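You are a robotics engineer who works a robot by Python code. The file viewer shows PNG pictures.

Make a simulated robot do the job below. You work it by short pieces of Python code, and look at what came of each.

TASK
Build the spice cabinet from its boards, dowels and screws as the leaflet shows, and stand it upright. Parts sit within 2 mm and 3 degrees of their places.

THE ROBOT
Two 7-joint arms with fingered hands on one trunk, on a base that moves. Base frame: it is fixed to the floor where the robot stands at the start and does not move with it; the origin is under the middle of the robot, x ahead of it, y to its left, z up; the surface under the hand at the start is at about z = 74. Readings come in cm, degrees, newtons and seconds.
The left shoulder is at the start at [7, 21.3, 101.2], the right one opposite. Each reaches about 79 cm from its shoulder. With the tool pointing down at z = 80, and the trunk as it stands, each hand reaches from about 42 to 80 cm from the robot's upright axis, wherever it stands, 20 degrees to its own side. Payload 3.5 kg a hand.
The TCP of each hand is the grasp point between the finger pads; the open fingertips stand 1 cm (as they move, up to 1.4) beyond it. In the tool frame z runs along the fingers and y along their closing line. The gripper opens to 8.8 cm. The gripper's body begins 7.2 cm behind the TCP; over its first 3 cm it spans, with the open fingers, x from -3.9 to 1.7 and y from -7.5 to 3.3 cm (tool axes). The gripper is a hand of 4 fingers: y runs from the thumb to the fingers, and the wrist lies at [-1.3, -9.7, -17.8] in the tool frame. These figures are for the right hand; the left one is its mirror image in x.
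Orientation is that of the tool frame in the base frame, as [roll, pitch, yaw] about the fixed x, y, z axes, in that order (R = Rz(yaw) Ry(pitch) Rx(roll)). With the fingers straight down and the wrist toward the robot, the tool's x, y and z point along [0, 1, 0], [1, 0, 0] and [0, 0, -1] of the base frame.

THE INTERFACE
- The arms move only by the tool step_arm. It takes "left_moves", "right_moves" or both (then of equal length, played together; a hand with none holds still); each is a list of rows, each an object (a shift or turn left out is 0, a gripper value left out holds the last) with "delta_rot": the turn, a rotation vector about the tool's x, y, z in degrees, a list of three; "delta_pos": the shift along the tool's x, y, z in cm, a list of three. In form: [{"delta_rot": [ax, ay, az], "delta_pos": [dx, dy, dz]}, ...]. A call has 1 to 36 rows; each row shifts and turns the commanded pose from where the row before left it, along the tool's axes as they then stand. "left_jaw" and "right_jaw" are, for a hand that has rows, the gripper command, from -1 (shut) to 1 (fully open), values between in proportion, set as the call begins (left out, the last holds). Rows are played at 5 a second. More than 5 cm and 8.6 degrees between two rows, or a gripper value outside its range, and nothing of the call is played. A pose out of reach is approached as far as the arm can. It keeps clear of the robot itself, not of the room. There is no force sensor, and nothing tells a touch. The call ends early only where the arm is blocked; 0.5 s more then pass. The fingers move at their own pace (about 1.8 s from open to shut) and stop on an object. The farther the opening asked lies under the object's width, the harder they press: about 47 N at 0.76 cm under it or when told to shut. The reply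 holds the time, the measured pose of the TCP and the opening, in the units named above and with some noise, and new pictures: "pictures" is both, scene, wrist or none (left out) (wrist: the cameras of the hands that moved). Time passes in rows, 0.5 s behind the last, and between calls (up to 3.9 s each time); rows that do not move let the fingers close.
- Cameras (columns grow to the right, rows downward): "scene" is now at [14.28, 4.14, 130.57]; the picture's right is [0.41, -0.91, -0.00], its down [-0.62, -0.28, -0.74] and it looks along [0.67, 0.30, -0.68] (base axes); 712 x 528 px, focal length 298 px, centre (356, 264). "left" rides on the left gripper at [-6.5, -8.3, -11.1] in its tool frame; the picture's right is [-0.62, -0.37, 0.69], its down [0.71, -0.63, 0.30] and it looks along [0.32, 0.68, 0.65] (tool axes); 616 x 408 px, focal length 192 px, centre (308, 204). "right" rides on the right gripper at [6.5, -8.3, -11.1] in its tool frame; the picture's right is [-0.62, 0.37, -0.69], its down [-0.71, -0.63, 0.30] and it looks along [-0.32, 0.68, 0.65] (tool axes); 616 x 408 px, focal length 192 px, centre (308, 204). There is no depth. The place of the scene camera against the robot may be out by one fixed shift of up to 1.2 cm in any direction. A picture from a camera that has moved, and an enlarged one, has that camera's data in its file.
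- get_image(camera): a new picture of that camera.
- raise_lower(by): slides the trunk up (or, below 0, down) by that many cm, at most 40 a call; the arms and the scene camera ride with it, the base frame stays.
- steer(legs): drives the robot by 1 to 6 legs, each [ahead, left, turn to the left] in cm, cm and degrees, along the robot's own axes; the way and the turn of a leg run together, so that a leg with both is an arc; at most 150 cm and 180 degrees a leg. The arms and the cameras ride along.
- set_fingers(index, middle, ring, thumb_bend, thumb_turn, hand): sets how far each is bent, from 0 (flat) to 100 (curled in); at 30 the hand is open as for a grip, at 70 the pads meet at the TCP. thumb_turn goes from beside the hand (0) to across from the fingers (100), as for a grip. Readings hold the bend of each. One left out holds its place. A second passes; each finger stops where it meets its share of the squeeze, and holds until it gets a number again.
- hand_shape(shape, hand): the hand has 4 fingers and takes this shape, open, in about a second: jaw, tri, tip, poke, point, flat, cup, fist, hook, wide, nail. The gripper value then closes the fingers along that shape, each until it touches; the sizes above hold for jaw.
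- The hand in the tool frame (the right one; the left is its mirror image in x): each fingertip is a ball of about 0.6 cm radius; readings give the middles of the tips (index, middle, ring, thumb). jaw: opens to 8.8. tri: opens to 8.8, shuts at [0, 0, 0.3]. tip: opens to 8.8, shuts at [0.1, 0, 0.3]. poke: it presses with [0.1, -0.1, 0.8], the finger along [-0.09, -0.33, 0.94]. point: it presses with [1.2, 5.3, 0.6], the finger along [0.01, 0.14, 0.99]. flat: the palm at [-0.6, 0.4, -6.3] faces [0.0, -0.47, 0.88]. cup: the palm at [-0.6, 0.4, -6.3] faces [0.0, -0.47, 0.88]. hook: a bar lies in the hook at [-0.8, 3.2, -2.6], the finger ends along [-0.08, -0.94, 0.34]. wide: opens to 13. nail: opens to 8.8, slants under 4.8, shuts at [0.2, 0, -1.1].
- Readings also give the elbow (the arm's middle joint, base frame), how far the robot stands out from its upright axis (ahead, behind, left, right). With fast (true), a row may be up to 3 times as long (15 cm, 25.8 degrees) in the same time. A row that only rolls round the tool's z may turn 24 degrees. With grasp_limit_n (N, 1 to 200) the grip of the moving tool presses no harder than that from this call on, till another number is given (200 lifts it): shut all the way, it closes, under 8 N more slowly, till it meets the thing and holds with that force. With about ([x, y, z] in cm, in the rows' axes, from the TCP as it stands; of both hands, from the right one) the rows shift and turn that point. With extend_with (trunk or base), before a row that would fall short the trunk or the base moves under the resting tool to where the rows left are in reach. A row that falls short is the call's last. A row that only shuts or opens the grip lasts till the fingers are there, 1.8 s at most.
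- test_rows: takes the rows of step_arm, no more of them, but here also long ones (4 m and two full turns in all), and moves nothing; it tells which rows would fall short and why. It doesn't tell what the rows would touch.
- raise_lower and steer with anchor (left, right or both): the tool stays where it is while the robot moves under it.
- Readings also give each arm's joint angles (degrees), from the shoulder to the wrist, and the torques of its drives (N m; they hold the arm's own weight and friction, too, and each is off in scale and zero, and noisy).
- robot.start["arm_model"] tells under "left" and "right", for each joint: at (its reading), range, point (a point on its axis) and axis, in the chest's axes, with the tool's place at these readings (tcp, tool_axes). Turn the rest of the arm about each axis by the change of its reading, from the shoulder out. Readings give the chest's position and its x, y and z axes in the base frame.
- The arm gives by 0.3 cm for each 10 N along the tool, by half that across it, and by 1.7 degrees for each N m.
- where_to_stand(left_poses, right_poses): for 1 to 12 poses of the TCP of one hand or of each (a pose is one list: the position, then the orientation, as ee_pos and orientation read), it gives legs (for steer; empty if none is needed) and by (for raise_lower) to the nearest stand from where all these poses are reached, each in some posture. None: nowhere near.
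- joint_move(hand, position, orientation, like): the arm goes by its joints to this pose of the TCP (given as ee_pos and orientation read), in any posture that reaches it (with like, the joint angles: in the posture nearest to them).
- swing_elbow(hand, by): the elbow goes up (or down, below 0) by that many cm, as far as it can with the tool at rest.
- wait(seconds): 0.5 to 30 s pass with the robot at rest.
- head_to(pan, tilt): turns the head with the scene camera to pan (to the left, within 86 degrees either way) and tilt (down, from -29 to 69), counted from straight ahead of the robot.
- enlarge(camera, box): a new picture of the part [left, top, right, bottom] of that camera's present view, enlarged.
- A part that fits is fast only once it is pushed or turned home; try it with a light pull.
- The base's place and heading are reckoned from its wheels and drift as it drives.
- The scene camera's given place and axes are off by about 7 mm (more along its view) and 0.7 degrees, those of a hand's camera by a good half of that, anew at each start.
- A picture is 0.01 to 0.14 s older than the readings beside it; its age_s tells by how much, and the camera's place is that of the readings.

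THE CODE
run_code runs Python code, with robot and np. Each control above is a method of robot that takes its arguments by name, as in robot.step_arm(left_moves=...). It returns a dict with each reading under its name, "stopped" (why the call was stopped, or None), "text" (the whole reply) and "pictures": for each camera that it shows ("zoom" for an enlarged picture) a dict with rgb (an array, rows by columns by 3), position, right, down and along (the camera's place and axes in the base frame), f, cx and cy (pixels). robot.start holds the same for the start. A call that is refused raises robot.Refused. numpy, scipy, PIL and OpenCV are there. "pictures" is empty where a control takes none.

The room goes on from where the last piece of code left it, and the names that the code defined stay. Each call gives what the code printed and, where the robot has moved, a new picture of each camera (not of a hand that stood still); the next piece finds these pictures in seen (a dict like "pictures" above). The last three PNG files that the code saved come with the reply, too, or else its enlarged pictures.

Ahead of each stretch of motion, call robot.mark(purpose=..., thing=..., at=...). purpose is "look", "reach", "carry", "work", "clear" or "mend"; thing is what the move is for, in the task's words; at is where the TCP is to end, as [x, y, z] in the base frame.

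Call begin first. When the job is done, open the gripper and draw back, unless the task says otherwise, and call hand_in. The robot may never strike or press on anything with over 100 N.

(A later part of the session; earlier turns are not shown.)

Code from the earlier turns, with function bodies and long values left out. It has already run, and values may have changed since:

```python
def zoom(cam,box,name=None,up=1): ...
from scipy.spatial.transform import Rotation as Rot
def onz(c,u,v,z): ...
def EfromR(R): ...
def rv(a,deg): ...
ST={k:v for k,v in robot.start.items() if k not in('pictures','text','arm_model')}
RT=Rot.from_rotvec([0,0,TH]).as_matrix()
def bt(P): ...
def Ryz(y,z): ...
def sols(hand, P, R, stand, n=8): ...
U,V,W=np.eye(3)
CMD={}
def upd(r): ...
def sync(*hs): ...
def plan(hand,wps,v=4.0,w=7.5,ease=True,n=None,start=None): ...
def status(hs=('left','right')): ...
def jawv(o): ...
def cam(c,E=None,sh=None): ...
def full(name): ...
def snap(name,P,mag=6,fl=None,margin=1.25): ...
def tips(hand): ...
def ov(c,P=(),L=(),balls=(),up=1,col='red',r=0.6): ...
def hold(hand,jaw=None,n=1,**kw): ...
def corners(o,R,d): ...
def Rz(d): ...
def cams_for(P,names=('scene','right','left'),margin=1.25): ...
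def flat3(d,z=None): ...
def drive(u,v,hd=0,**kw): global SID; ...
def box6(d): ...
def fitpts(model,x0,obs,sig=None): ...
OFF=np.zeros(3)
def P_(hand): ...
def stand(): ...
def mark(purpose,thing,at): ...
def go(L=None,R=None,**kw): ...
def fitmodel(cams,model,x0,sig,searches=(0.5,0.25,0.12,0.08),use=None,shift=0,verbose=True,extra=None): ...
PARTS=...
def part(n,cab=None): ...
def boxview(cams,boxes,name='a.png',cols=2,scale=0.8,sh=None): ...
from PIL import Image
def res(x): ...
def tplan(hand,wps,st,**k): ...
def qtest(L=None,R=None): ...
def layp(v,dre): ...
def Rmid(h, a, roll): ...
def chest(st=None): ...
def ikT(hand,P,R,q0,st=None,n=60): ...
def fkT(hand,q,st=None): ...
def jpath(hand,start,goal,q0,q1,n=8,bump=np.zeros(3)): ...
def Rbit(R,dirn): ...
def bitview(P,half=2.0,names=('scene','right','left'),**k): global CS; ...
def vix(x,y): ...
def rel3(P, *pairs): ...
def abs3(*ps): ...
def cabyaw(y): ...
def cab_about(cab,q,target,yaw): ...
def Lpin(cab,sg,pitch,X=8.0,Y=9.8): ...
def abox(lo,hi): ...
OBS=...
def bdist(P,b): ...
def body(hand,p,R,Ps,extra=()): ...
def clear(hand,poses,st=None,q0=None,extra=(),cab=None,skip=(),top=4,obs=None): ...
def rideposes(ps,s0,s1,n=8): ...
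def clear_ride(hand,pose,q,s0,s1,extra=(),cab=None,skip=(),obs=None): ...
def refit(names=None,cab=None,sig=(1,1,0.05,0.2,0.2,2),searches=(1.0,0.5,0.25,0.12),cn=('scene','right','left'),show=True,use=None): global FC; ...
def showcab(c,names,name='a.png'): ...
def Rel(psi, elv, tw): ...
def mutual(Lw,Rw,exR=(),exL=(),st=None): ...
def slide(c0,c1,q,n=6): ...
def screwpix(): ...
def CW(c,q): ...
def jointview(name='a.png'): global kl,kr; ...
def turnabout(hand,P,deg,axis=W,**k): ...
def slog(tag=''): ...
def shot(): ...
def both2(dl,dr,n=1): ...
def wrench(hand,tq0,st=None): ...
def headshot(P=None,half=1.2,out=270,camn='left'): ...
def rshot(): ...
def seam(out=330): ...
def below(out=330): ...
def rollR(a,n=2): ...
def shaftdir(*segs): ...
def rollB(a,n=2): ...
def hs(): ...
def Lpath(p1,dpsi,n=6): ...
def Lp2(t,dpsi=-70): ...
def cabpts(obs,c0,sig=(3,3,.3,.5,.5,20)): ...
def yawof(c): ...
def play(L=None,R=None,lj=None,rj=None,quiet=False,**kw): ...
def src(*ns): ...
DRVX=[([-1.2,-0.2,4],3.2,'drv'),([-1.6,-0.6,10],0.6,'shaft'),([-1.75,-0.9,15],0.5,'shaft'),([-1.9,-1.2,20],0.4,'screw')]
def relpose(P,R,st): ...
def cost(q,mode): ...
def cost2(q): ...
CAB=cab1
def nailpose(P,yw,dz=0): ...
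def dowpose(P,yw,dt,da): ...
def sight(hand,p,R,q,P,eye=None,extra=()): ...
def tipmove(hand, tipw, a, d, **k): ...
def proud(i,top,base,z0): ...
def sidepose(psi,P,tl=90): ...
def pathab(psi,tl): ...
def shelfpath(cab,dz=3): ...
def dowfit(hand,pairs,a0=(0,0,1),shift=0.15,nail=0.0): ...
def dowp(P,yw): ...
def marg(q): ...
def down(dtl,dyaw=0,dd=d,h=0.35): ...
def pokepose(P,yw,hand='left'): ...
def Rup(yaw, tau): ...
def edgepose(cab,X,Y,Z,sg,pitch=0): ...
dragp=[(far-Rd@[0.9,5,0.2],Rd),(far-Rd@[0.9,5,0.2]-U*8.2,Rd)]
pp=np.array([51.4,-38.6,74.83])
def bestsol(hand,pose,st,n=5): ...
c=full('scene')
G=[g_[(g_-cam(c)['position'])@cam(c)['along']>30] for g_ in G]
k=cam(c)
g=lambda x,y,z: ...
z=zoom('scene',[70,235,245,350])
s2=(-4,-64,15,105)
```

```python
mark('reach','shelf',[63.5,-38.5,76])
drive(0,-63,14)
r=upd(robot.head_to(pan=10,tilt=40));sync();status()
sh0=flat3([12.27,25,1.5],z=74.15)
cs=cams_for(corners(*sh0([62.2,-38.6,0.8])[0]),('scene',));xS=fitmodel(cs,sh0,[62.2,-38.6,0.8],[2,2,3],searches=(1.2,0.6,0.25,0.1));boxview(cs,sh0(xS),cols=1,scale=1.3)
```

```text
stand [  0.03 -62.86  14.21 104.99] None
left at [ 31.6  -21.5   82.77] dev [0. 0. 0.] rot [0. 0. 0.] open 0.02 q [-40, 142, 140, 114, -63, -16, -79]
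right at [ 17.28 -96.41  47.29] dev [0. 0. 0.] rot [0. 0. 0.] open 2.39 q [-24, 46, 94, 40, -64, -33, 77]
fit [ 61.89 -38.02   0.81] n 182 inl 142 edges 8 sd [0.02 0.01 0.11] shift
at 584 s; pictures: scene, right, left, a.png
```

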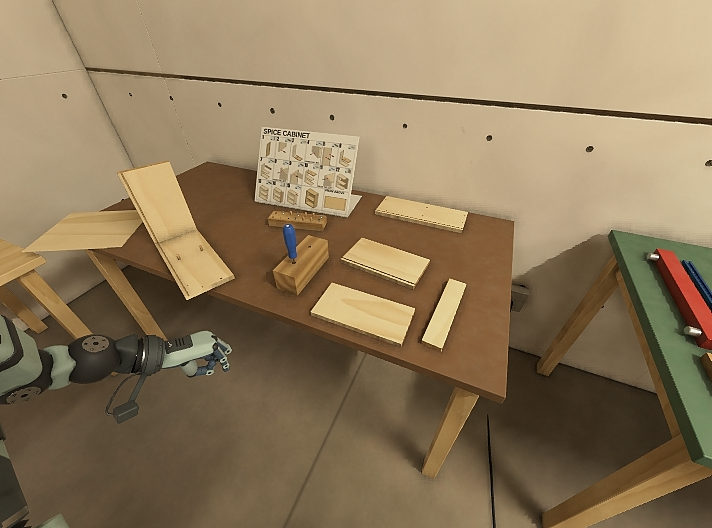

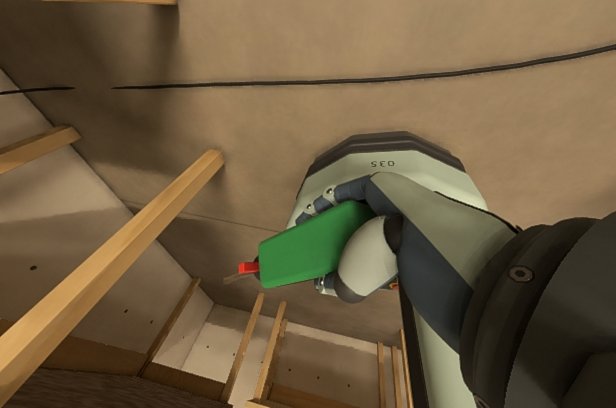

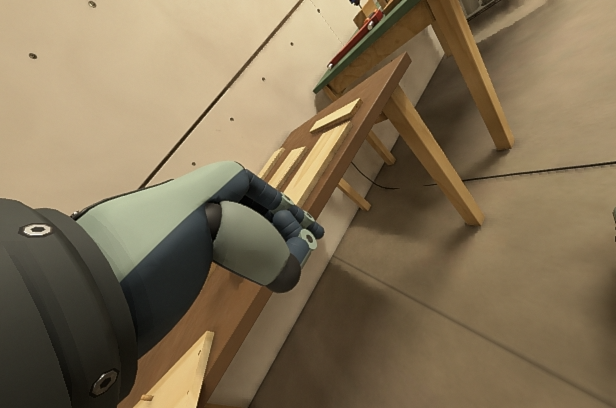

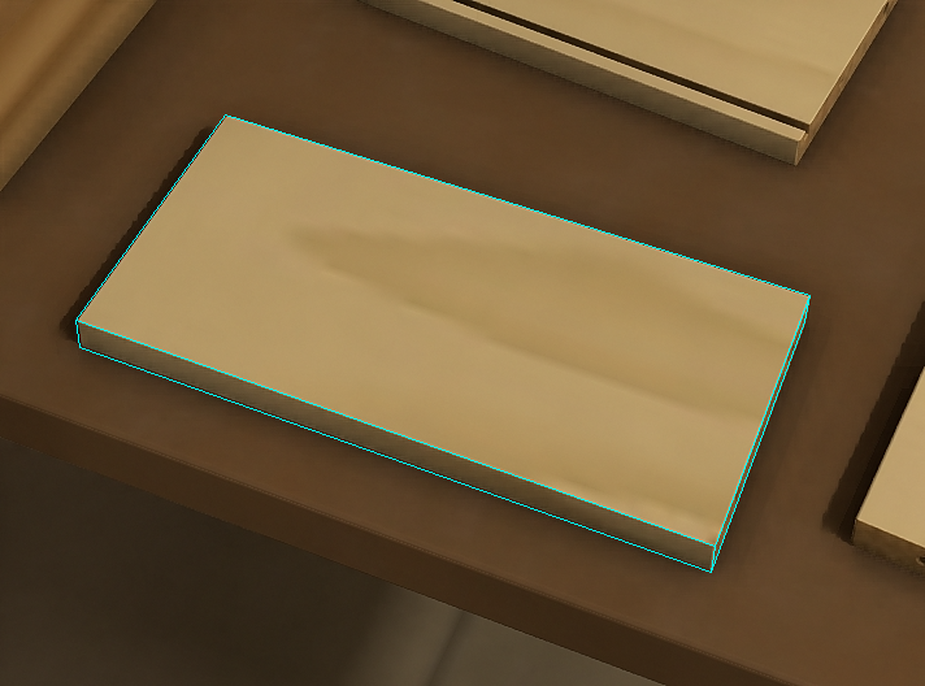

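```python
k=cam(cs[0]);g=lambda x,y,z:onz(k,(x+.5)/1.3-.5,(y+.5)/1.3-.5,z).round(2)
print(g(0,396,74.15),g(430,542,74.15),g(850,683,74.15))
Rd=Rup(0.8,18);pre=(np.array([54,-38.2,88.]),Rd)
S_=sols('left',*pre,stand(),n=10);print([(a,b.astype(int).tolist(),c_.tolist()) for a,b,c_ in S_])
q0=np.array(ST['left_joint angles'])
q1,e=ikT('left',*pre,[70,45,85,100,10,45,-65]);print(q1.round(),e)
for t in np.linspace(0,1,9):
    p,R,Ps=fkT('left',q0*(1-t)+q1*t);print(p.round(),R[:,2].round(1),Ps[3].round())
```

```text
[ 52.33 -24.1   74.15] [ 53.06 -41.28  74.15] [ 53.75 -56.05  74.15]
[(36, [105, 40, 75, 108, 46, 35, -44], [20.0, -19.0, 111.0]), (32, [138, 9, 19, 111, 8, 25, -15], [22.0, -32.0, 125.0])]
[102.  40.  79. 109.  48.  36. -45.] 0.00016150578164440913
[ 32. -22.  83.] [ 0.2 -0.2 -0.9] [ 12. -18. 121.]
[ 31. -13.  84.] [ 0.4 -0.1 -0.9] [  4. -15. 120.]
[30. -9. 81.] [ 0.4 -0.1 -0.9] [ -3. -13. 116.]
[ 31. -10.  77.] [ 0.4 -0.2 -0.9] [ -5. -12. 110.]
[ 36. -15.  74.] [ 0.4 -0.3 -0.8] [ -4. -11. 104.]
[ 42. -23.  74.] [ 0.4 -0.4 -0.8] [  1. -11. 100.]
[ 47. -30.  77.] [ 0.3 -0.4 -0.9] [  8. -12.  99.]
[ 51. -36.  81.] [ 0.2 -0.3 -0.9] [ 16. -14. 103.]
[ 54. -38.  88.] [ 0.3  0.  -1. ] [ 21. -18. 110.]
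at 584 s; pictures: none, as the robot has not moved
```

```python
def jmove(hand,P,R,like=None):
    kw=dict(like=[float(x) for x in like]) if like is not None else {}
    r=upd(robot.joint_move(hand=hand,position=[float(x) for x in bt(np.array(P,float)-OFF)],orientation=[float(x) for x in EfromR(RT@R)],**kw));print(r['stopped']);sync(hand);status([hand]);return r
p,R=P_('left');print(bt(p-OFF),ST['left_ee_pos'],EfromR(RT@R),ST['left_orientation'])
pre=(np.array([46,-36,90.]),Rd);q1,e=ikT('left',*pre,[70,45,85,100,10,45,-65]);print(q1.round(),e)
for t in np.linspace(0,1,7):
    p,R,Ps=fkT('left',q0*(1-t)+q1*t);print(p.round(),end=' ')
jmove('left',*pre,like=q1)
upd(robot.hand_shape(shape='jaw',hand='left'));print(ST['left_fingertips'])
c=snap('scene',np.array([[53,-15,74],[53,-62,74],[53,-40,70]]));ov(c,L=[np.array([[53,-15,74.15],[53,-62,74.15]])],up=2).save('a.png');cE=c
```

```text
[36.97 -7.88 82.77] [36.97, -7.88, 82.77] [160.4   4.9  78.2] [160.4, 4.9, 78.2]
[112.  52.  75. 128.  55.  36. -35.] 0.00013463934979740795
[ 32. -22.  83.] [ 30. -13.  84.] [ 30. -13.  80.] [ 34. -19.  78.] [ 40. -29.  79.] [ 44. -35.  83.] [ 46. -36.  90.] None
left at [ 46.04 -36.07  89.99] dev [0. 0. 0.] rot [0. 0. 0.] open 0.02 q [114, 51, 72, 128, 54, 35, -34]
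[[-0.34, 4.65, 0.35], [0.87, 4.54, 0.42], [2.3, 4.32, 0.22], [-0.11, -4.82, 0.17]]
at 591 s; pictures: scene, left, a.png
```

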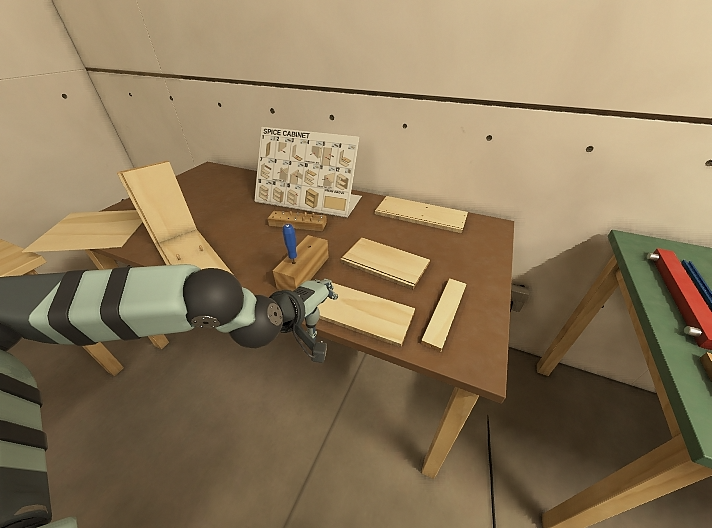

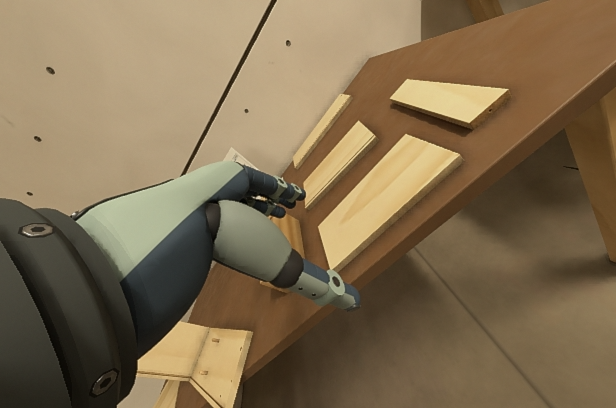

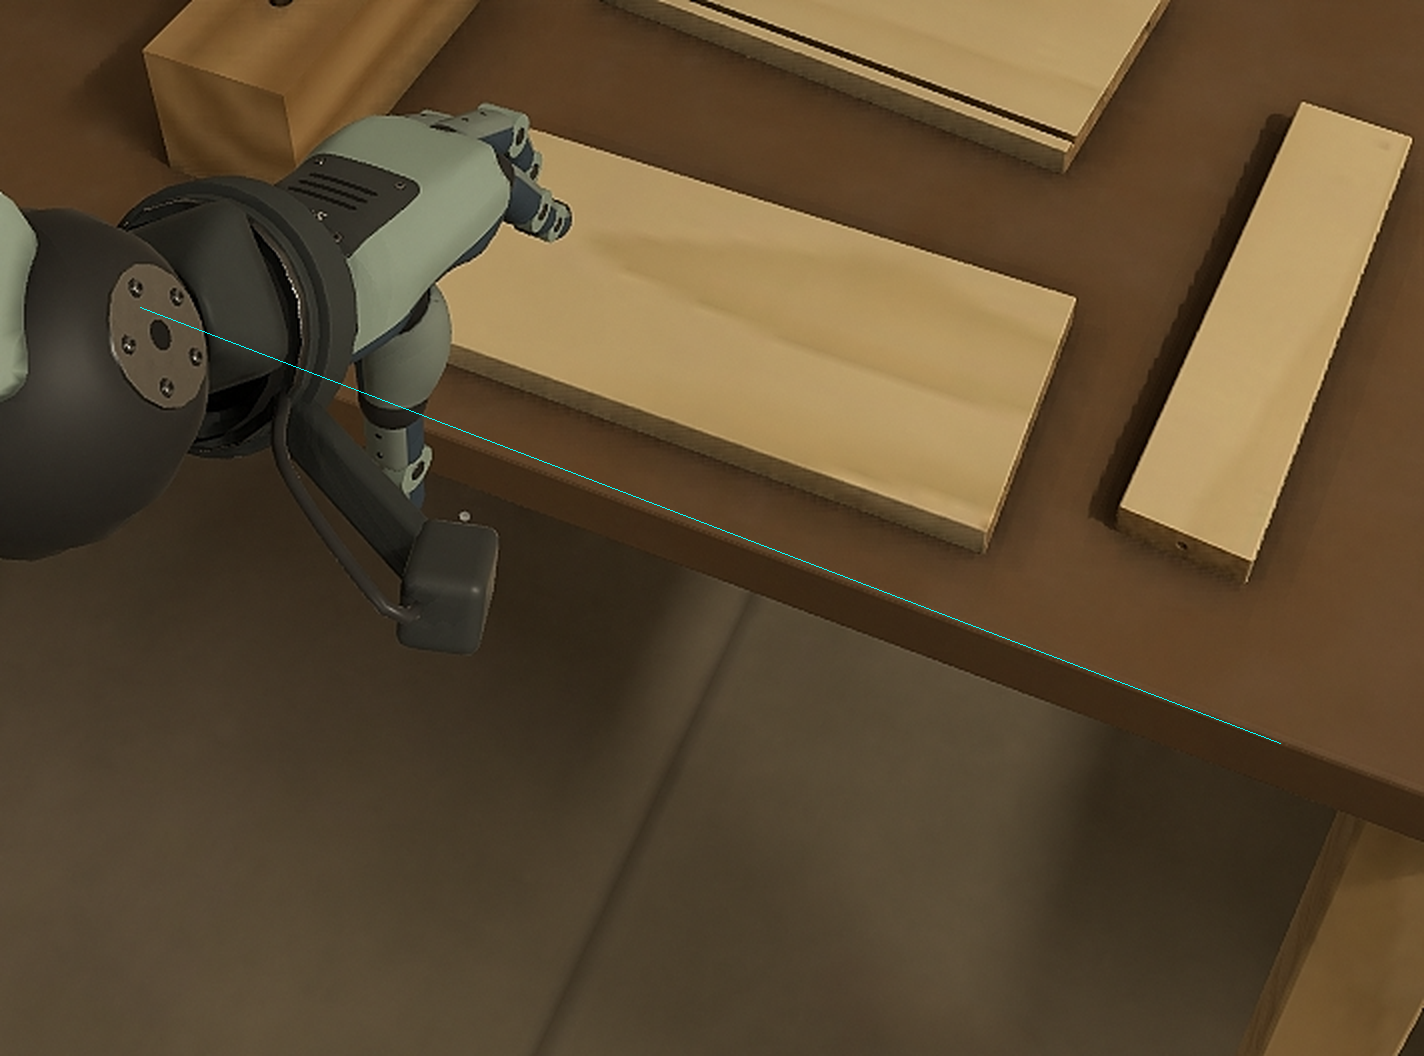

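```python
upd(robot.hand_shape(shape='hook',hand='left'));ft=np.array(ST['left_fingertips']);print(ft,ST['left_bend'])
def lowest(R,ft):
    pts={'cam':([-6.5,-8.3,-11.1],2.5),'wrist':([1.3,-9.7,-17.8],5),'palm':([1,-4,-9],3.5),'thumb':(ft[3],0.7),'knuck':([1,4.5,-1.2],0.9)}
    f=ft[:3].mean(0);return {k:(np.round(R@(np.array(p_)-f)-[0,0,r],1)[[0,2]]).tolist() for k,(p_,r) in pts.items()}
for tau in (20,30,40): print(tau,lowest(Rup(0.8,tau),ft))
```

```text
[[-0.68  3.02 -1.26]
 [ 0.88  3.24 -0.59]
 [ 2.41  2.81 -1.24]
 [-4.02  4.09 -3.52]] [55.0, 49.0, 55.0, 75.0, 18.0]
20 {'cam': [-14.0, 3.1], 'wrist': [-17.7, 6.4], 'palm': [-9.3, 1.6], 'thumb': [0.2, 2.0], 'knuck': [1.3, -0.2]}
30 {'cam': [-14.7, 0.6], 'wrist': [-19.4, 3.2], 'palm': [-10.1, -0.1], 'thumb': [-0.3, 2.0], 'knuck': [1.2, -0.0]}
40 {'cam': [-15.0, -2.1], 'wrist': [-20.5, -0.3], 'palm': [-10.5, -1.9], 'thumb': [-0.7, 1.9], 'knuck': [1.0, 0.2]}
at 592 s; pictures: scene, left
```

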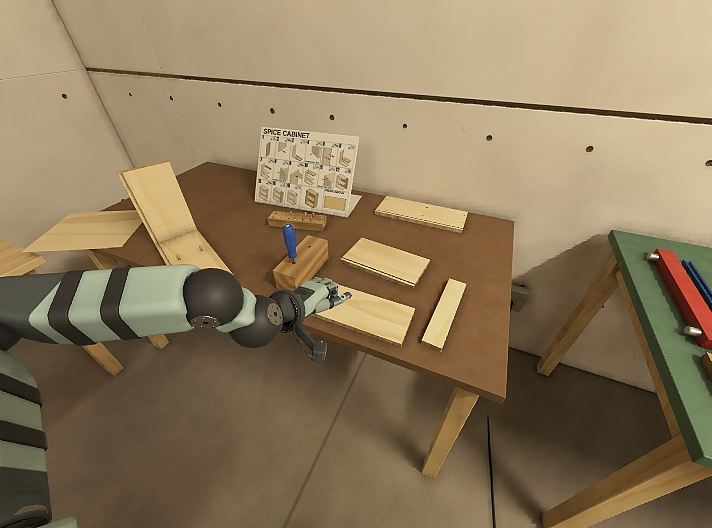

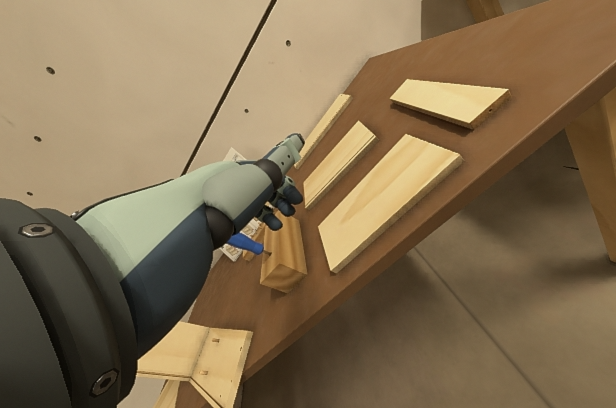

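```python
Rh_=Rup(-2.7,20);fm=ft[[0,2]].mean(0);zf=74.08+0.6+0.2+((Rh_@fm)[2]-(Rh_@ft[1])[2]);print(zf)
hp=lambda u,z,v=-38.0:(np.array([u,v,z])-Rh_@fm,Rh_)
La=plan('left',[hp(67,82.5),hp(69.8,78.5),hp(69.6,zf)],v=4);Lb=plan('left',[hp(61.0,zf,-38.1)],v=1.6,start=La[-1]);print(qtest(La+Lb));clear('left',La+Lb,skip=('table',))
mark('reach','shelf',La[-1][0]);go(La);print(tips('left'))
bitview(np.array([68.5,-38,75.5]),half=4,names=('scene','left'))
```

```text
75.38904058313786
(True, 'every row is in reach ')
left ikerr 0.0 [(14.4, 'block', 'palm', 7), (16.0, 'blue', 'palm', 6), (31.3, 'rack', 'hand', 7), (35.8, 'A', 'palm', 9)] q [91, 29, 55, 89, 8, 34, -61]
left at [ 67.3  -38.79  73.38] dev [ 0.05 -0.03  0.16] rot [ 0.1 -0.2 -0.3] open 3.99 q [84, 17, 64, 59, 12, 19, -66]
[[ 69.41 -39.51  75.64]
 [ 70.01 -38.04  75.26]
 [ 69.41 -36.53  75.54]
 [ 69.71 -42.95  78.09]]
at 595 s; pictures: scene, left, a.png
```

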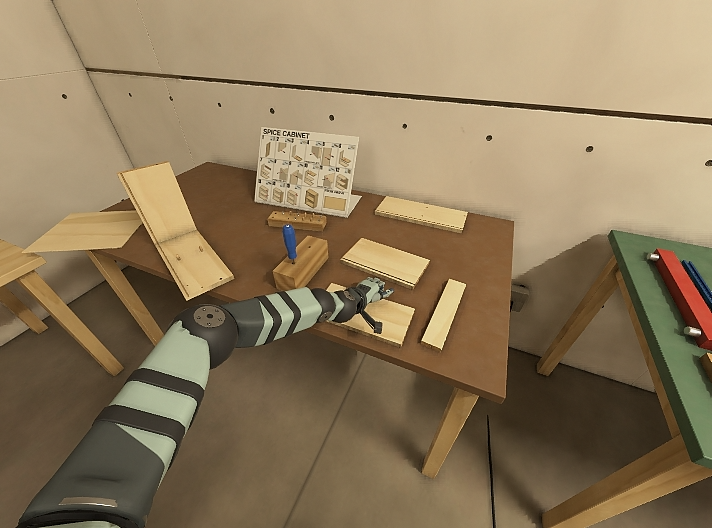

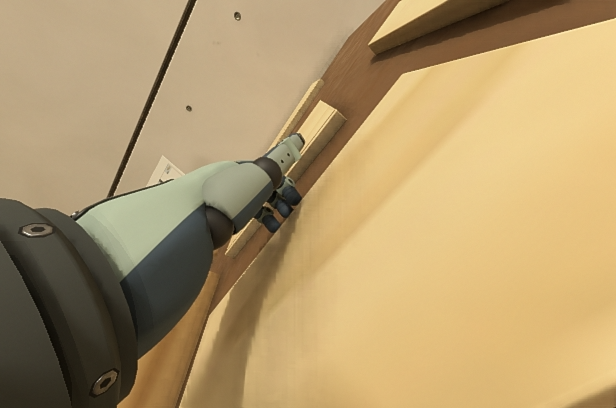

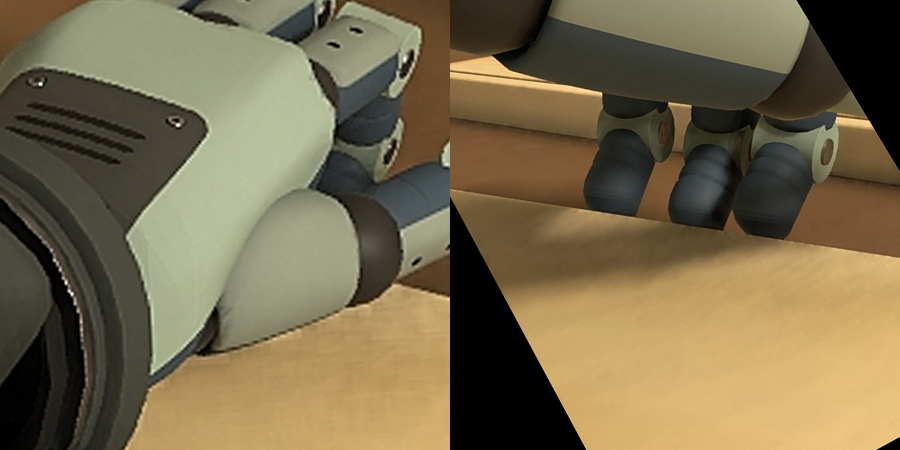

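```python
mark('work','shelf',hp(61.1,zf-0.45)[0])
Lb=plan('left',[hp(69.3,zf-0.45),hp(61.15,zf-0.45,-38.1)],v=1.6);go(Lb);print(tips('left'))
cs=cams_for(corners(*sh0([54.3,-38.1,0.8])[0]),('scene','left'));xS=fitmodel(cs,sh0,[54.3,-38.1,0.8],[2,2,3],searches=(1.2,0.6,0.25,0.1),shift=0.2);boxview(cs,sh0(xS),cols=2,scale=1)
```

```text
left at [ 58.86 -38.8   72.86] dev [0.06 0.06 0.09] rot [ 0.1 -0.2 -0.3] open 3.99 q [88, 30, 59, 88, 8, 34, -66]
[[ 60.97 -39.52  75.12]
 [ 61.57 -38.05  74.74]
 [ 60.96 -36.54  75.02]
 [ 61.27 -42.96  77.57]]
fit [ 53.94 -37.64  -1.44] n 186 inl 178 edges 10 sd [0.09 0.08 0.13] shift [ 0.2   0.1  -0.16  0.02]
at 597 s; pictures: scene, left, a.png
```

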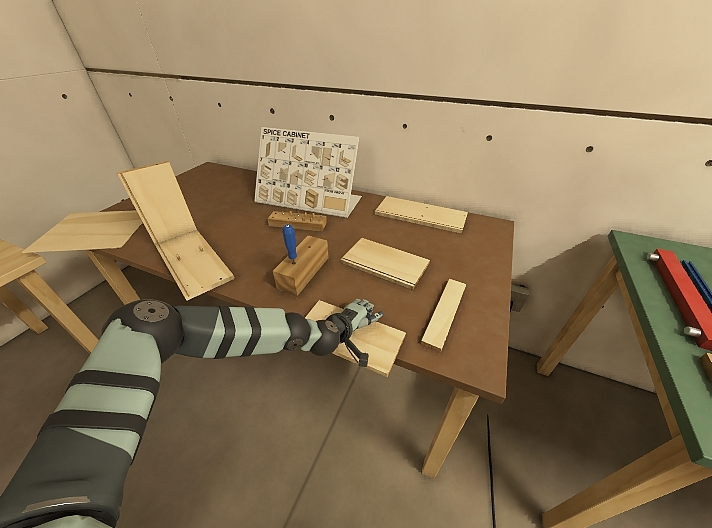

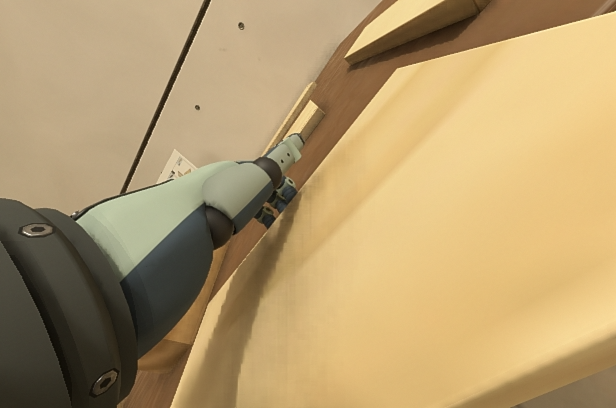

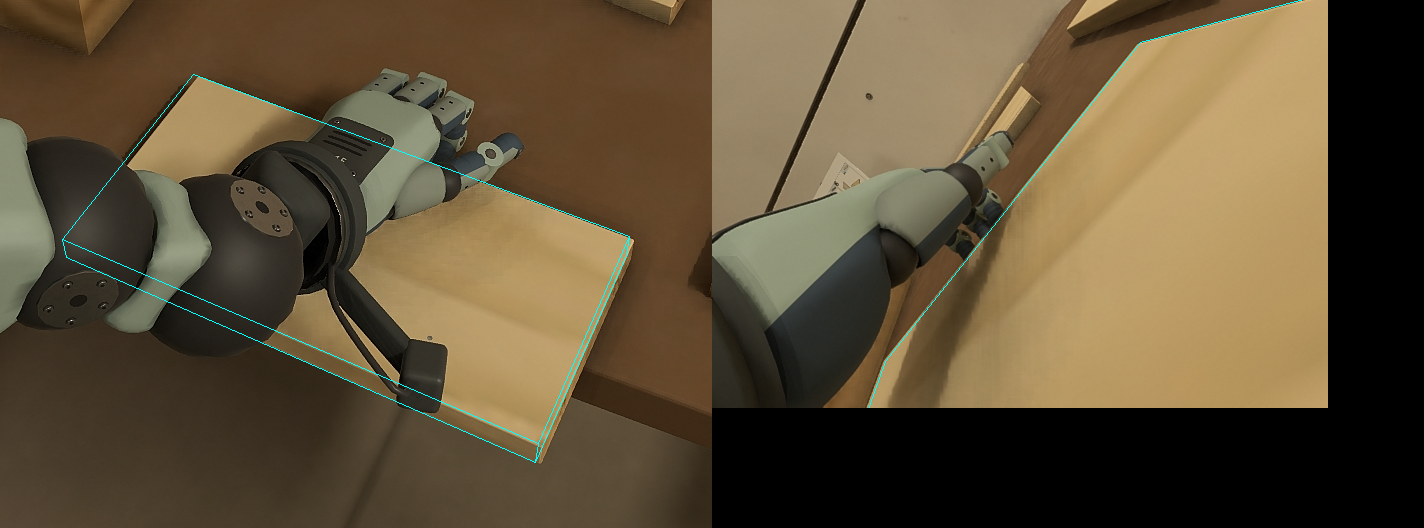

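```python
Sc=np.array([54.1,-37.8,74.83]);ay=-1.4;dS=Rz(ay)@U;p,R=CMD['left']
L0=plan('left',[p+[0.5,0,1.5],p+[-1.5,0,5]],v=3)
def pinchpath(tau,depth=3.2):
    Rp_=Rup(ay,tau);pp=Sc-dS*(6.13-depth)-Rp_@[0.35,0,0.3]
    La=plan('left',[(pp+[-5,0,7],Rup(ay,45)),(pp-dS*7.5+W*1.5,Rup(ay,tau-8)),(pp-dS*5.5,Rp_),(pp,Rp_)],start=L0[-1],v=3.5);return La,pp,Rp_
for tau in (88,84,80,75):
    La,pp,Rp_=pinchpath(tau);Lc=plan('left',[pp+W*4,(pp+[-1,0,18],rv(dS,-90)@Rp_)],start=La[-1]);print(tau,len(La),qtest(L0+La),qtest(L0+La+Lc))
```

```text
88 13 (True, 'every row is in reach ') (True, 'every row is in reach ')
84 12 (True, 'every row is in reach ') (True, 'every row is in reach ')
80 12 (True, 'every row is in reach ') (True, 'every row is in reach ')
75 11 (True, 'every row is in reach ') (True, 'every row is in reach ')
at 597 s; pictures: scene
```

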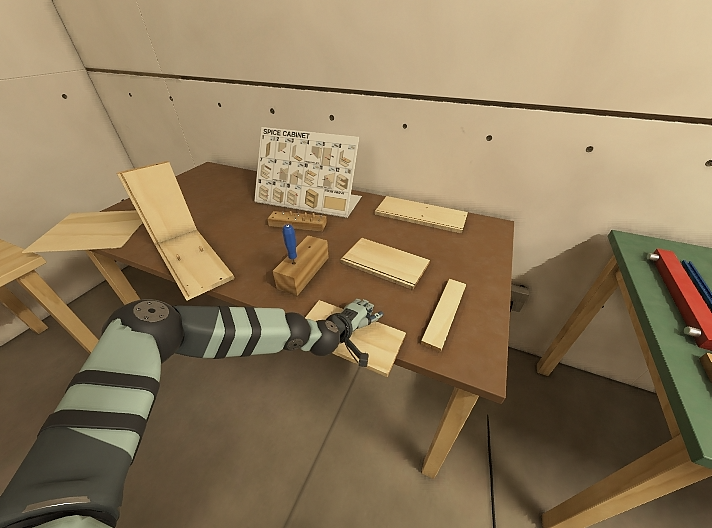

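```python
L0=plan('left',[p+[0.5,0,1.5],p+[-2.5,0,7.5]],v=3);La,pp,Rp_=pinchpath(88)
mark('reach','shelf',pp)
play(L0,quiet=True);upd(robot.hand_shape(shape='jaw',hand='left'))
go(La,lj=jawv(4.6));print(tips('left'))
cs=cams_for(corners(*sh0(xS)[0]),('scene','left'));boxview(cs,sh0(xS),cols=2,scale=1)
bitview(pp,half=4,names=('scene','left'),name='b.png',Ps=list(tips('left')))
```

```text
left at [ 50.97 -38.02  74.92] dev [0.11 0.05 0.08] rot [ 0.1 -0.2 -0.3] open 4.56 q [22, 17, 112, 58, -73, -31, -124]
[[ 51.37 -38.61  77.86]
 [ 51.41 -37.17  77.8 ]
 [ 51.12 -35.78  77.97]
 [ 51.19 -38.02  71.85]]
at 603 s; pictures: scene, left, a.png, b.png
```

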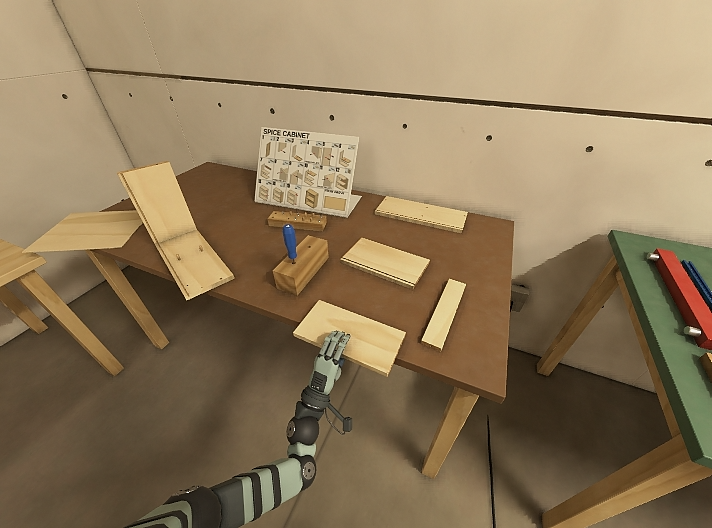

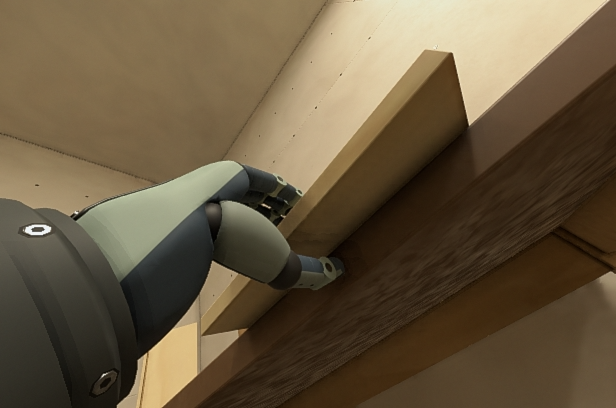

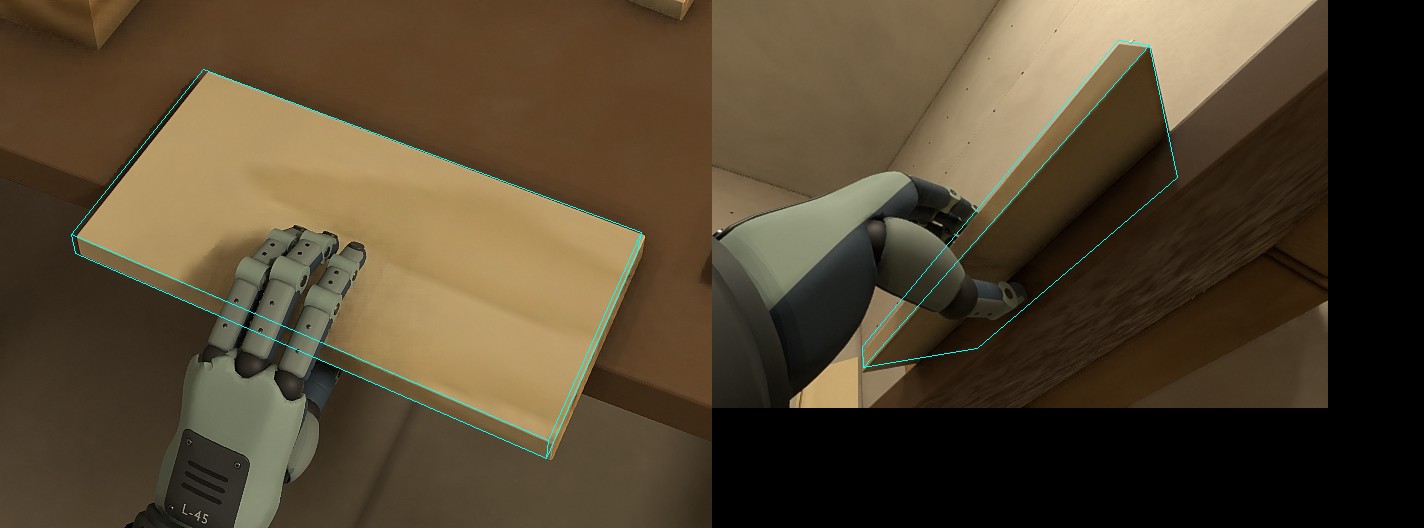

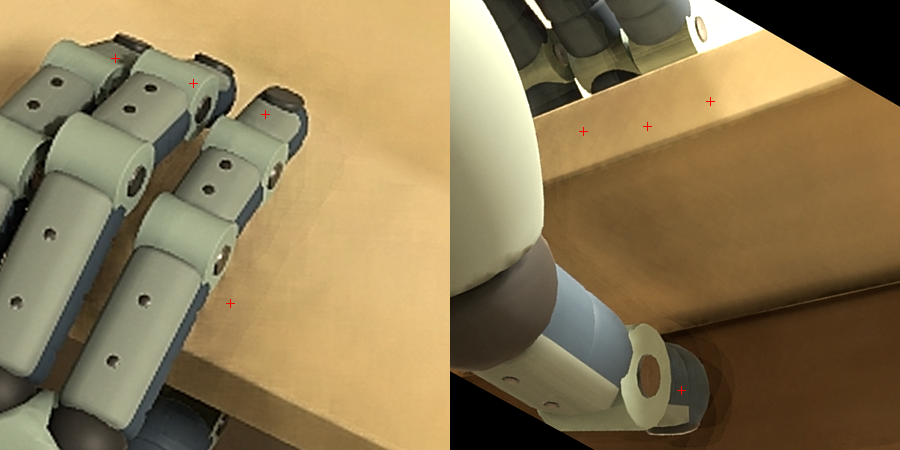

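```python
hold('left',-1,n=1,grasp_limit_n=40);print(ST['left_fingertips'])
p,R=CMD['left'];mark('carry','shelf',CW(CAB,[12.5,9.5,15.77]))
Rv=Ryz(Rz(ay-8)@V,Rz(ay-8)@U)
Lc=plan('left',[p+W*3,(p+[-3,0,12],rv(dS,-35)@R),(p+[-5,0,21],Rv)],v=3,w=7);go(Lc);print(ST['left_fingertips'])
```

```text
left at [ 50.98 -38.01  74.93] dev [0.12 0.06 0.09] rot [ 0.2 -0.2 -0.2] open 0.94 q [22, 17, 112, 58, -73, -31, -124]
[[-0.45, 0.87, 0.36], [0.96, 0.94, 0.37], [2.34, 0.91, 0.12], [-0.01, -1.24, 0.18]]
left at [ 45.8  -38.03  95.92] dev [-0.06  0.04  0.08] rot [ 0.1 -0.3 -0.1] open 0.44 q [12, 3, 135, 134, -75, 31, -134]
[[-0.38, 0.95, 0.46], [0.99, 0.78, 0.19], [2.36, 0.59, -0.05], [-0.19, -1.2, 0.19]]
at 608 s; pictures: scene, left
```

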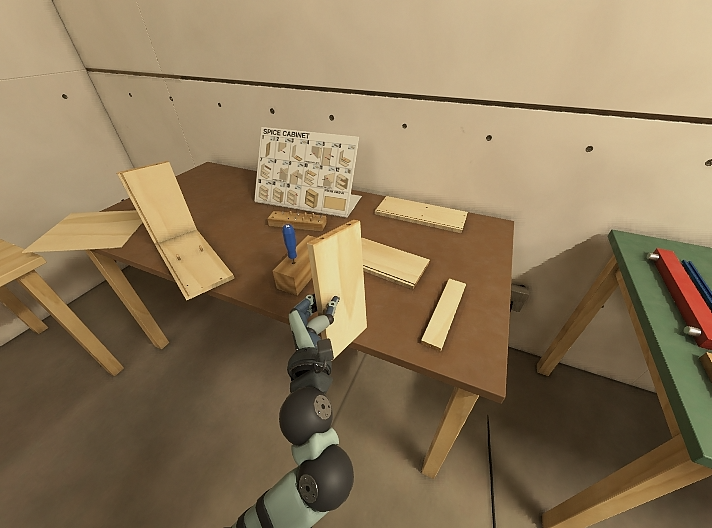

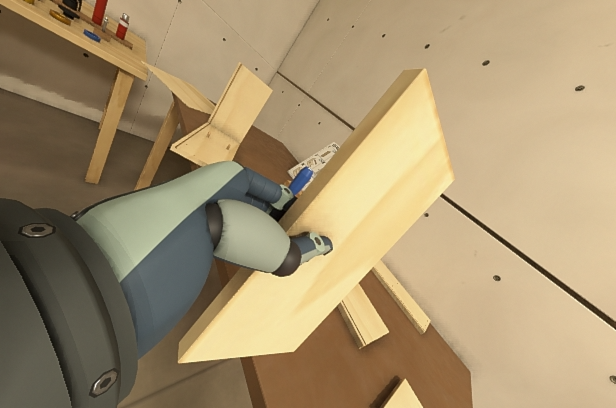

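```python
PARTS['shelf']=((0,0.40,15.02),(25,12.27,1.5))
def heldfit(hand,dims,guess,names=('scene','left'),searches=(1.0,0.5,0.25,0.1),sig=(1,1,1,8,8,8),shift=0.25,show=True,use=None):
    # guess=(centre,R) in the tool frame ; returns the same
    global HC_
    p,R=P_(hand);m=box6(dims);m.R0=R@guess[1];x0=np.r_[p+R@guess[0],0,0,0]
    HC_=cams_for(corners(*m(x0)[0]),names);x=fitmodel(HC_,m,x0,sig,searches,shift=shift,use=use)
    if show: boxview(HC_,m(x),cols=2,scale=1)
    Rw=Rot.from_rotvec(np.radians(x[3:6])).as_matrix()@m.R0;g=(R.T@(x[:3]-p),R.T@Rw);print('in hand',g[0],np.degrees(Rot.from_matrix(g[1]@guess[1].T).as_rotvec()).round(1));return g
Rg=np.array([[-1,0,0],[0,0,-1],[0,-1,0]],float).T   # columns: cabinet X,Y,Z in tool axes
print(np.linalg.det(Rg))
gS=heldfit('left',[25,12.27,1.5],(np.array([0.3,-0.1,3.2]),Rg))
```

```text
1.0
fit [ 48.47 -39.11  94.9   -8.79   9.5   -3.02] n 283 inl 237 edges 15 sd [0.06 0.1  0.08 0.11 0.11 0.21] shift [ 0.14 -0.22 -0.02  0.01]
in hand [ 1.03 -0.63  2.8 ] [  3.    7.9 -10.3]
at 608 s; pictures: a.png
```

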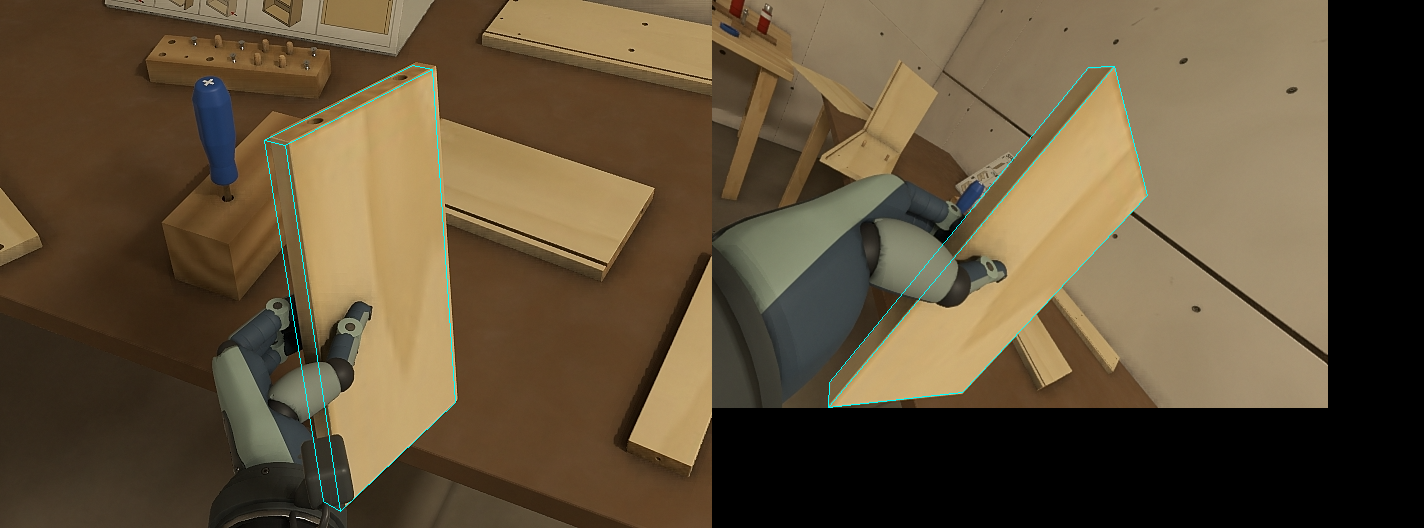

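```python
t0=ST['time_s'];hold('left',-1,n=1,grasp_limit_n=200);print(ST['time_s']-t0,ST['left_fingertips'])
gS2=heldfit('left',[25,12.27,1.5],gS)
```

```text
left at [ 45.81 -38.04  95.91] dev [-0.05  0.03  0.07] rot [ 0.1 -0.3 -0.2] open 0.44 q [12, 3, 135, 134, -75, 31, -134]
0.5 [[-0.54, 0.83, 0.28], [0.67, 0.9, 0.34], [2.3, 0.79, -0.02], [0.17, -1.19, 0.17]]
fit [ 47.76 -39.35  94.55   3.65   5.93   2.68] n 94 inl 62 edges 10 sd [0.1  0.16 0.17 0.24 0.31 0.27] shift [ 0.13 -0.04 -0.01  0.05]
in hand [ 1.37 -0.97  2.13] [-2.6  6.5  2.6]
at 609 s; pictures: scene, a.png
```

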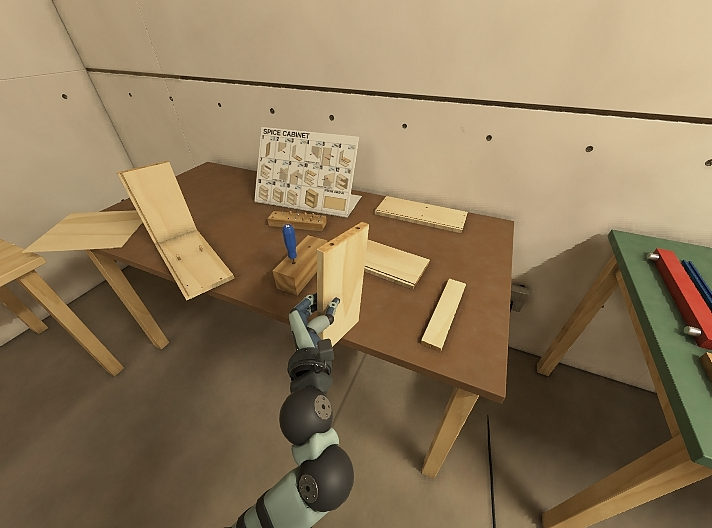

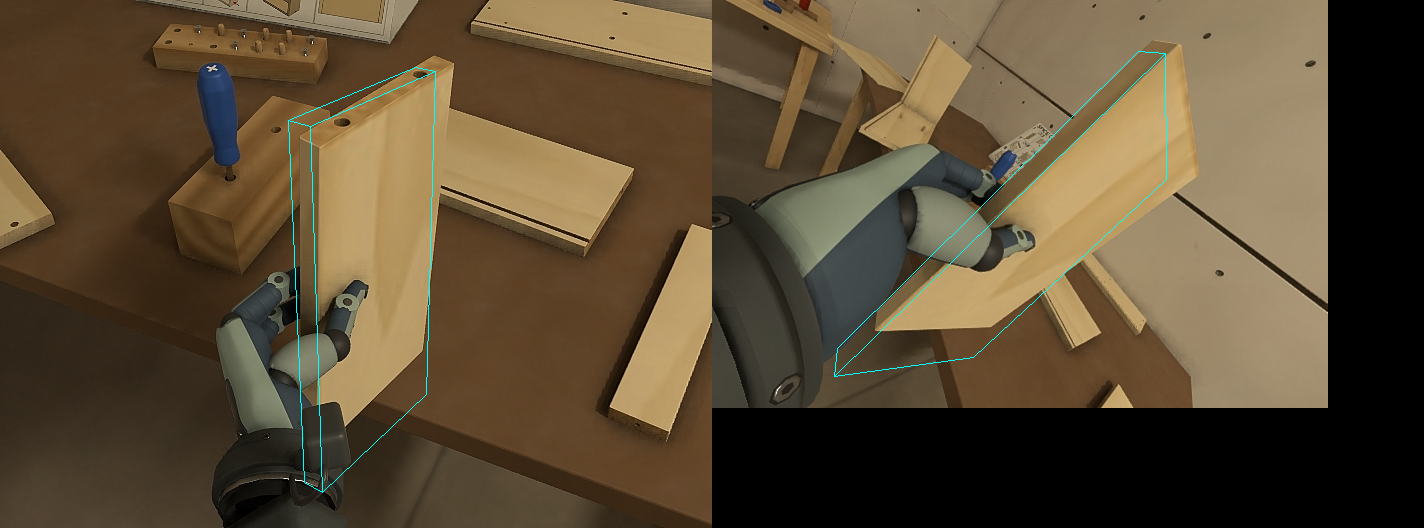

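```python
def heldpts(hand,dims,guess,obs):
    p,R=P_(hand);m=box6(dims);m.R0=R@guess[1];x0=np.r_[p+R@guess[0],0,0,0]
    x=fitpts(m,x0,[(HC_[j],i,u-712*j,v) for j,i,u,v in obs],np.array([2,2,2,30,30,30]));Rw=Rot.from_rotvec(np.radians(x[3:6])).as_matrix()@m.R0
    return (R.T@(x[:3]-p),R.T@Rw)
def rep(g): print('centre',g[0],'rot vs nominal',np.degrees(Rot.from_matrix(g[1]@Rg.T).as_rotvec()).round(1))
# corner index = 4*X+2*Y+Z ; X=1 top, Y=1 back(near), Z=1 right
g=heldpts('left',[25,12.27,1.5],gS,[(0,6,297,137),(0,7,318,146),(0,5,454,61),(0,4,436,56),(0,1,423,350),(1,6,1155,40),(1,7,1182,44),(1,5,1198,176),(1,3,876,330),(1,1,992,326)]);rep(g)
gS2=heldfit('left',[25,12.27,1.5],g,searches=(0.4,0.2,0.1));rep(gS);rep(gS2)
```

```text
pts [ 48.74 -39.05  94.95  10.58  -3.92  -0.24] 1.7
centre [ 0.98 -0.5   3.05] rot vs nominal [2.7 6.1 0.9]
fit [ 48.53 -39.06  94.82   0.03  -0.21   0.16] n 273 inl 225 edges 15 sd [0.07 0.08 0.08 0.1  0.13 0.18] shift [ 0.12 -0.25 -0.   -0.05]
in hand [ 1.1  -0.55  2.84] [-0.2 -0.2  0.1]
centre [ 1.03 -0.63  2.8 ] rot vs nominal [  3.    7.9 -10.3]
centre [ 1.1  -0.55  2.84] rot vs nominal [2.5 5.9 0.9]
at 609 s; pictures: a.png
```

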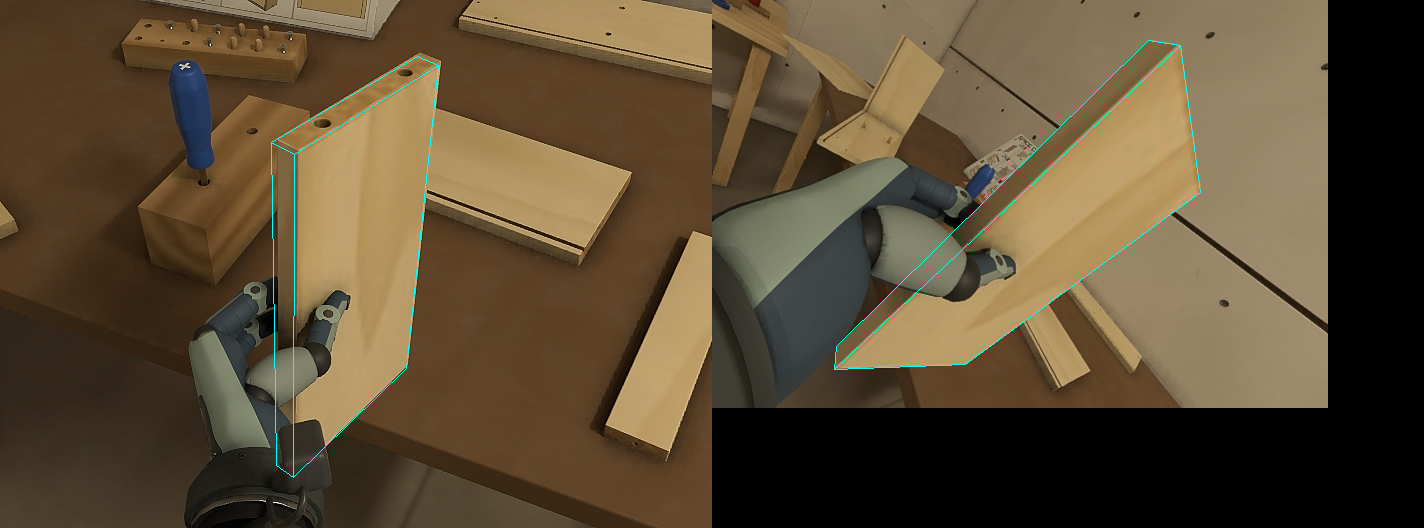

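```python
def holdat(g,Pc,Rw): R=Rw@g[1].T;return (np.array(Pc)-R@g[0],R)
def pcen(n,cab=None,dx=0): o,R,d=part(n,cab);return o+R@(d/2)+W*dx
tgs=[holdat(gS2,pcen('shelf',CAB,dx),CAB[1]) for dx in (7,3,0)]
for st in ((5,-10,10,105),(0,-8,8,105),(0,-2,0,105),(-3,0,0,105),(2,-15,15,105)):
    print(st,qtest(tplan('left',tgs,st)))
s2=(0,-8,8,105)
exS=[(gS2[0]+gS2[1]@[x,y,0],1.0,'shelf') for x in (-12,0,12) for y in (-5.6,5.6)]
clear_ride('left',CMD['left'],np.array(ST['left_joint angles']),stand(),s2,extra=exS);clear_ride('right',CMD['right'],np.array(ST['right_joint angles']),stand(),s2,extra=DRVX)
```

```text
(5, -10, 10, 105) (True, 'every row is in reach ')
(0, -8, 8, 105) (True, 'every row is in reach ')
(0, -2, 0, 105) (True, 'every row is in reach ')
(-3, 0, 0, 105) (True, 'every row is in reach ')
(2, -15, 15, 105) (True, 'every row is in reach ')
left ride [(5.4, 'A', 'shelf', 12), (5.9, 'block', 'shelf', 7), (7.1, 'table', 'shelf', 1), (8.1, 'blue', 'shelf', 7)]
right ride [(32.8, 'table', 'screw', 2), (34.8, 'green', 'drv', 0), (43.9, 'block', 'screw', 13), (49.7, 'A', 'screw', 13)]
at 609 s; pictures: scene
```

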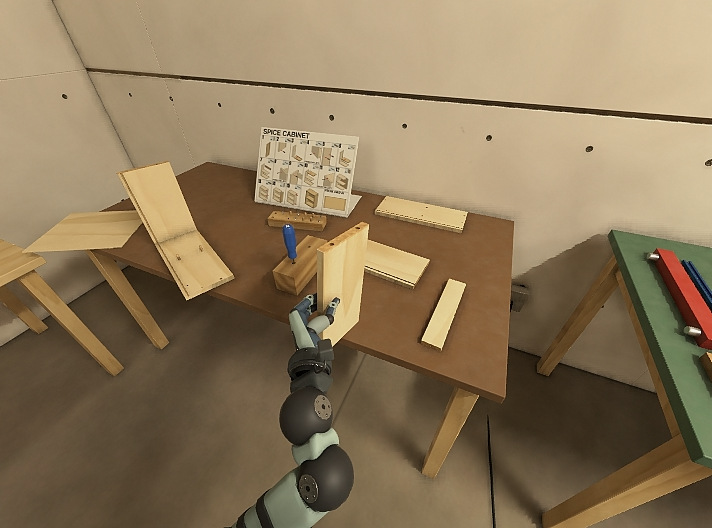

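```python
drive(2,-15,15);sync();status()
CAB=refit(cab=CAB,cn=('scene',),sig=(1.5,1.5,0.03,0.1,0.1,3),show=False,searches=(1.2,0.6,0.25,0.1));print(CAB[0])
gS3=heldfit('left',[25,12.27,1.5],gS2);rep(gS3)
```

```text
stand [  2.06 -15.65  15.21 105.1 ] None
left at [47.74  9.82 95.84] dev [0. 0. 0.] rot [0. 0. 0.] open 0.4 q [12, 3, 135, 134, -75, 31, -134]
right at [ 19.97 -49.02  47.14] dev [0. 0. 0.] rot [0. 0. 0.] open 2.39 q [-24, 45, 94, 39, -65, -33, 77]
fit [74.42 33.08 75.72  0.01 -0.11 -2.41] n 251 inl 93 edges 14 sd [0.03 0.03 0.02 0.08 0.06 0.07] shift 
yaw -27.39
[74.42 33.08 75.72]
fit [50.32  9.08 94.46 -2.75  5.24  0.86] n 262 inl 224 edges 14 sd [0.08 0.09 0.09 0.1  0.13 0.19] shift [ 0.32 -0.36  0.15 -0.04]
in hand [ 1.39 -0.34  2.65] [-0.8  4.7 -3.5]
centre [ 1.39 -0.34  2.65] rot vs nominal [ 1.9 10.6 -2.7]
at 612 s; pictures: scene, right, left, a.png
```

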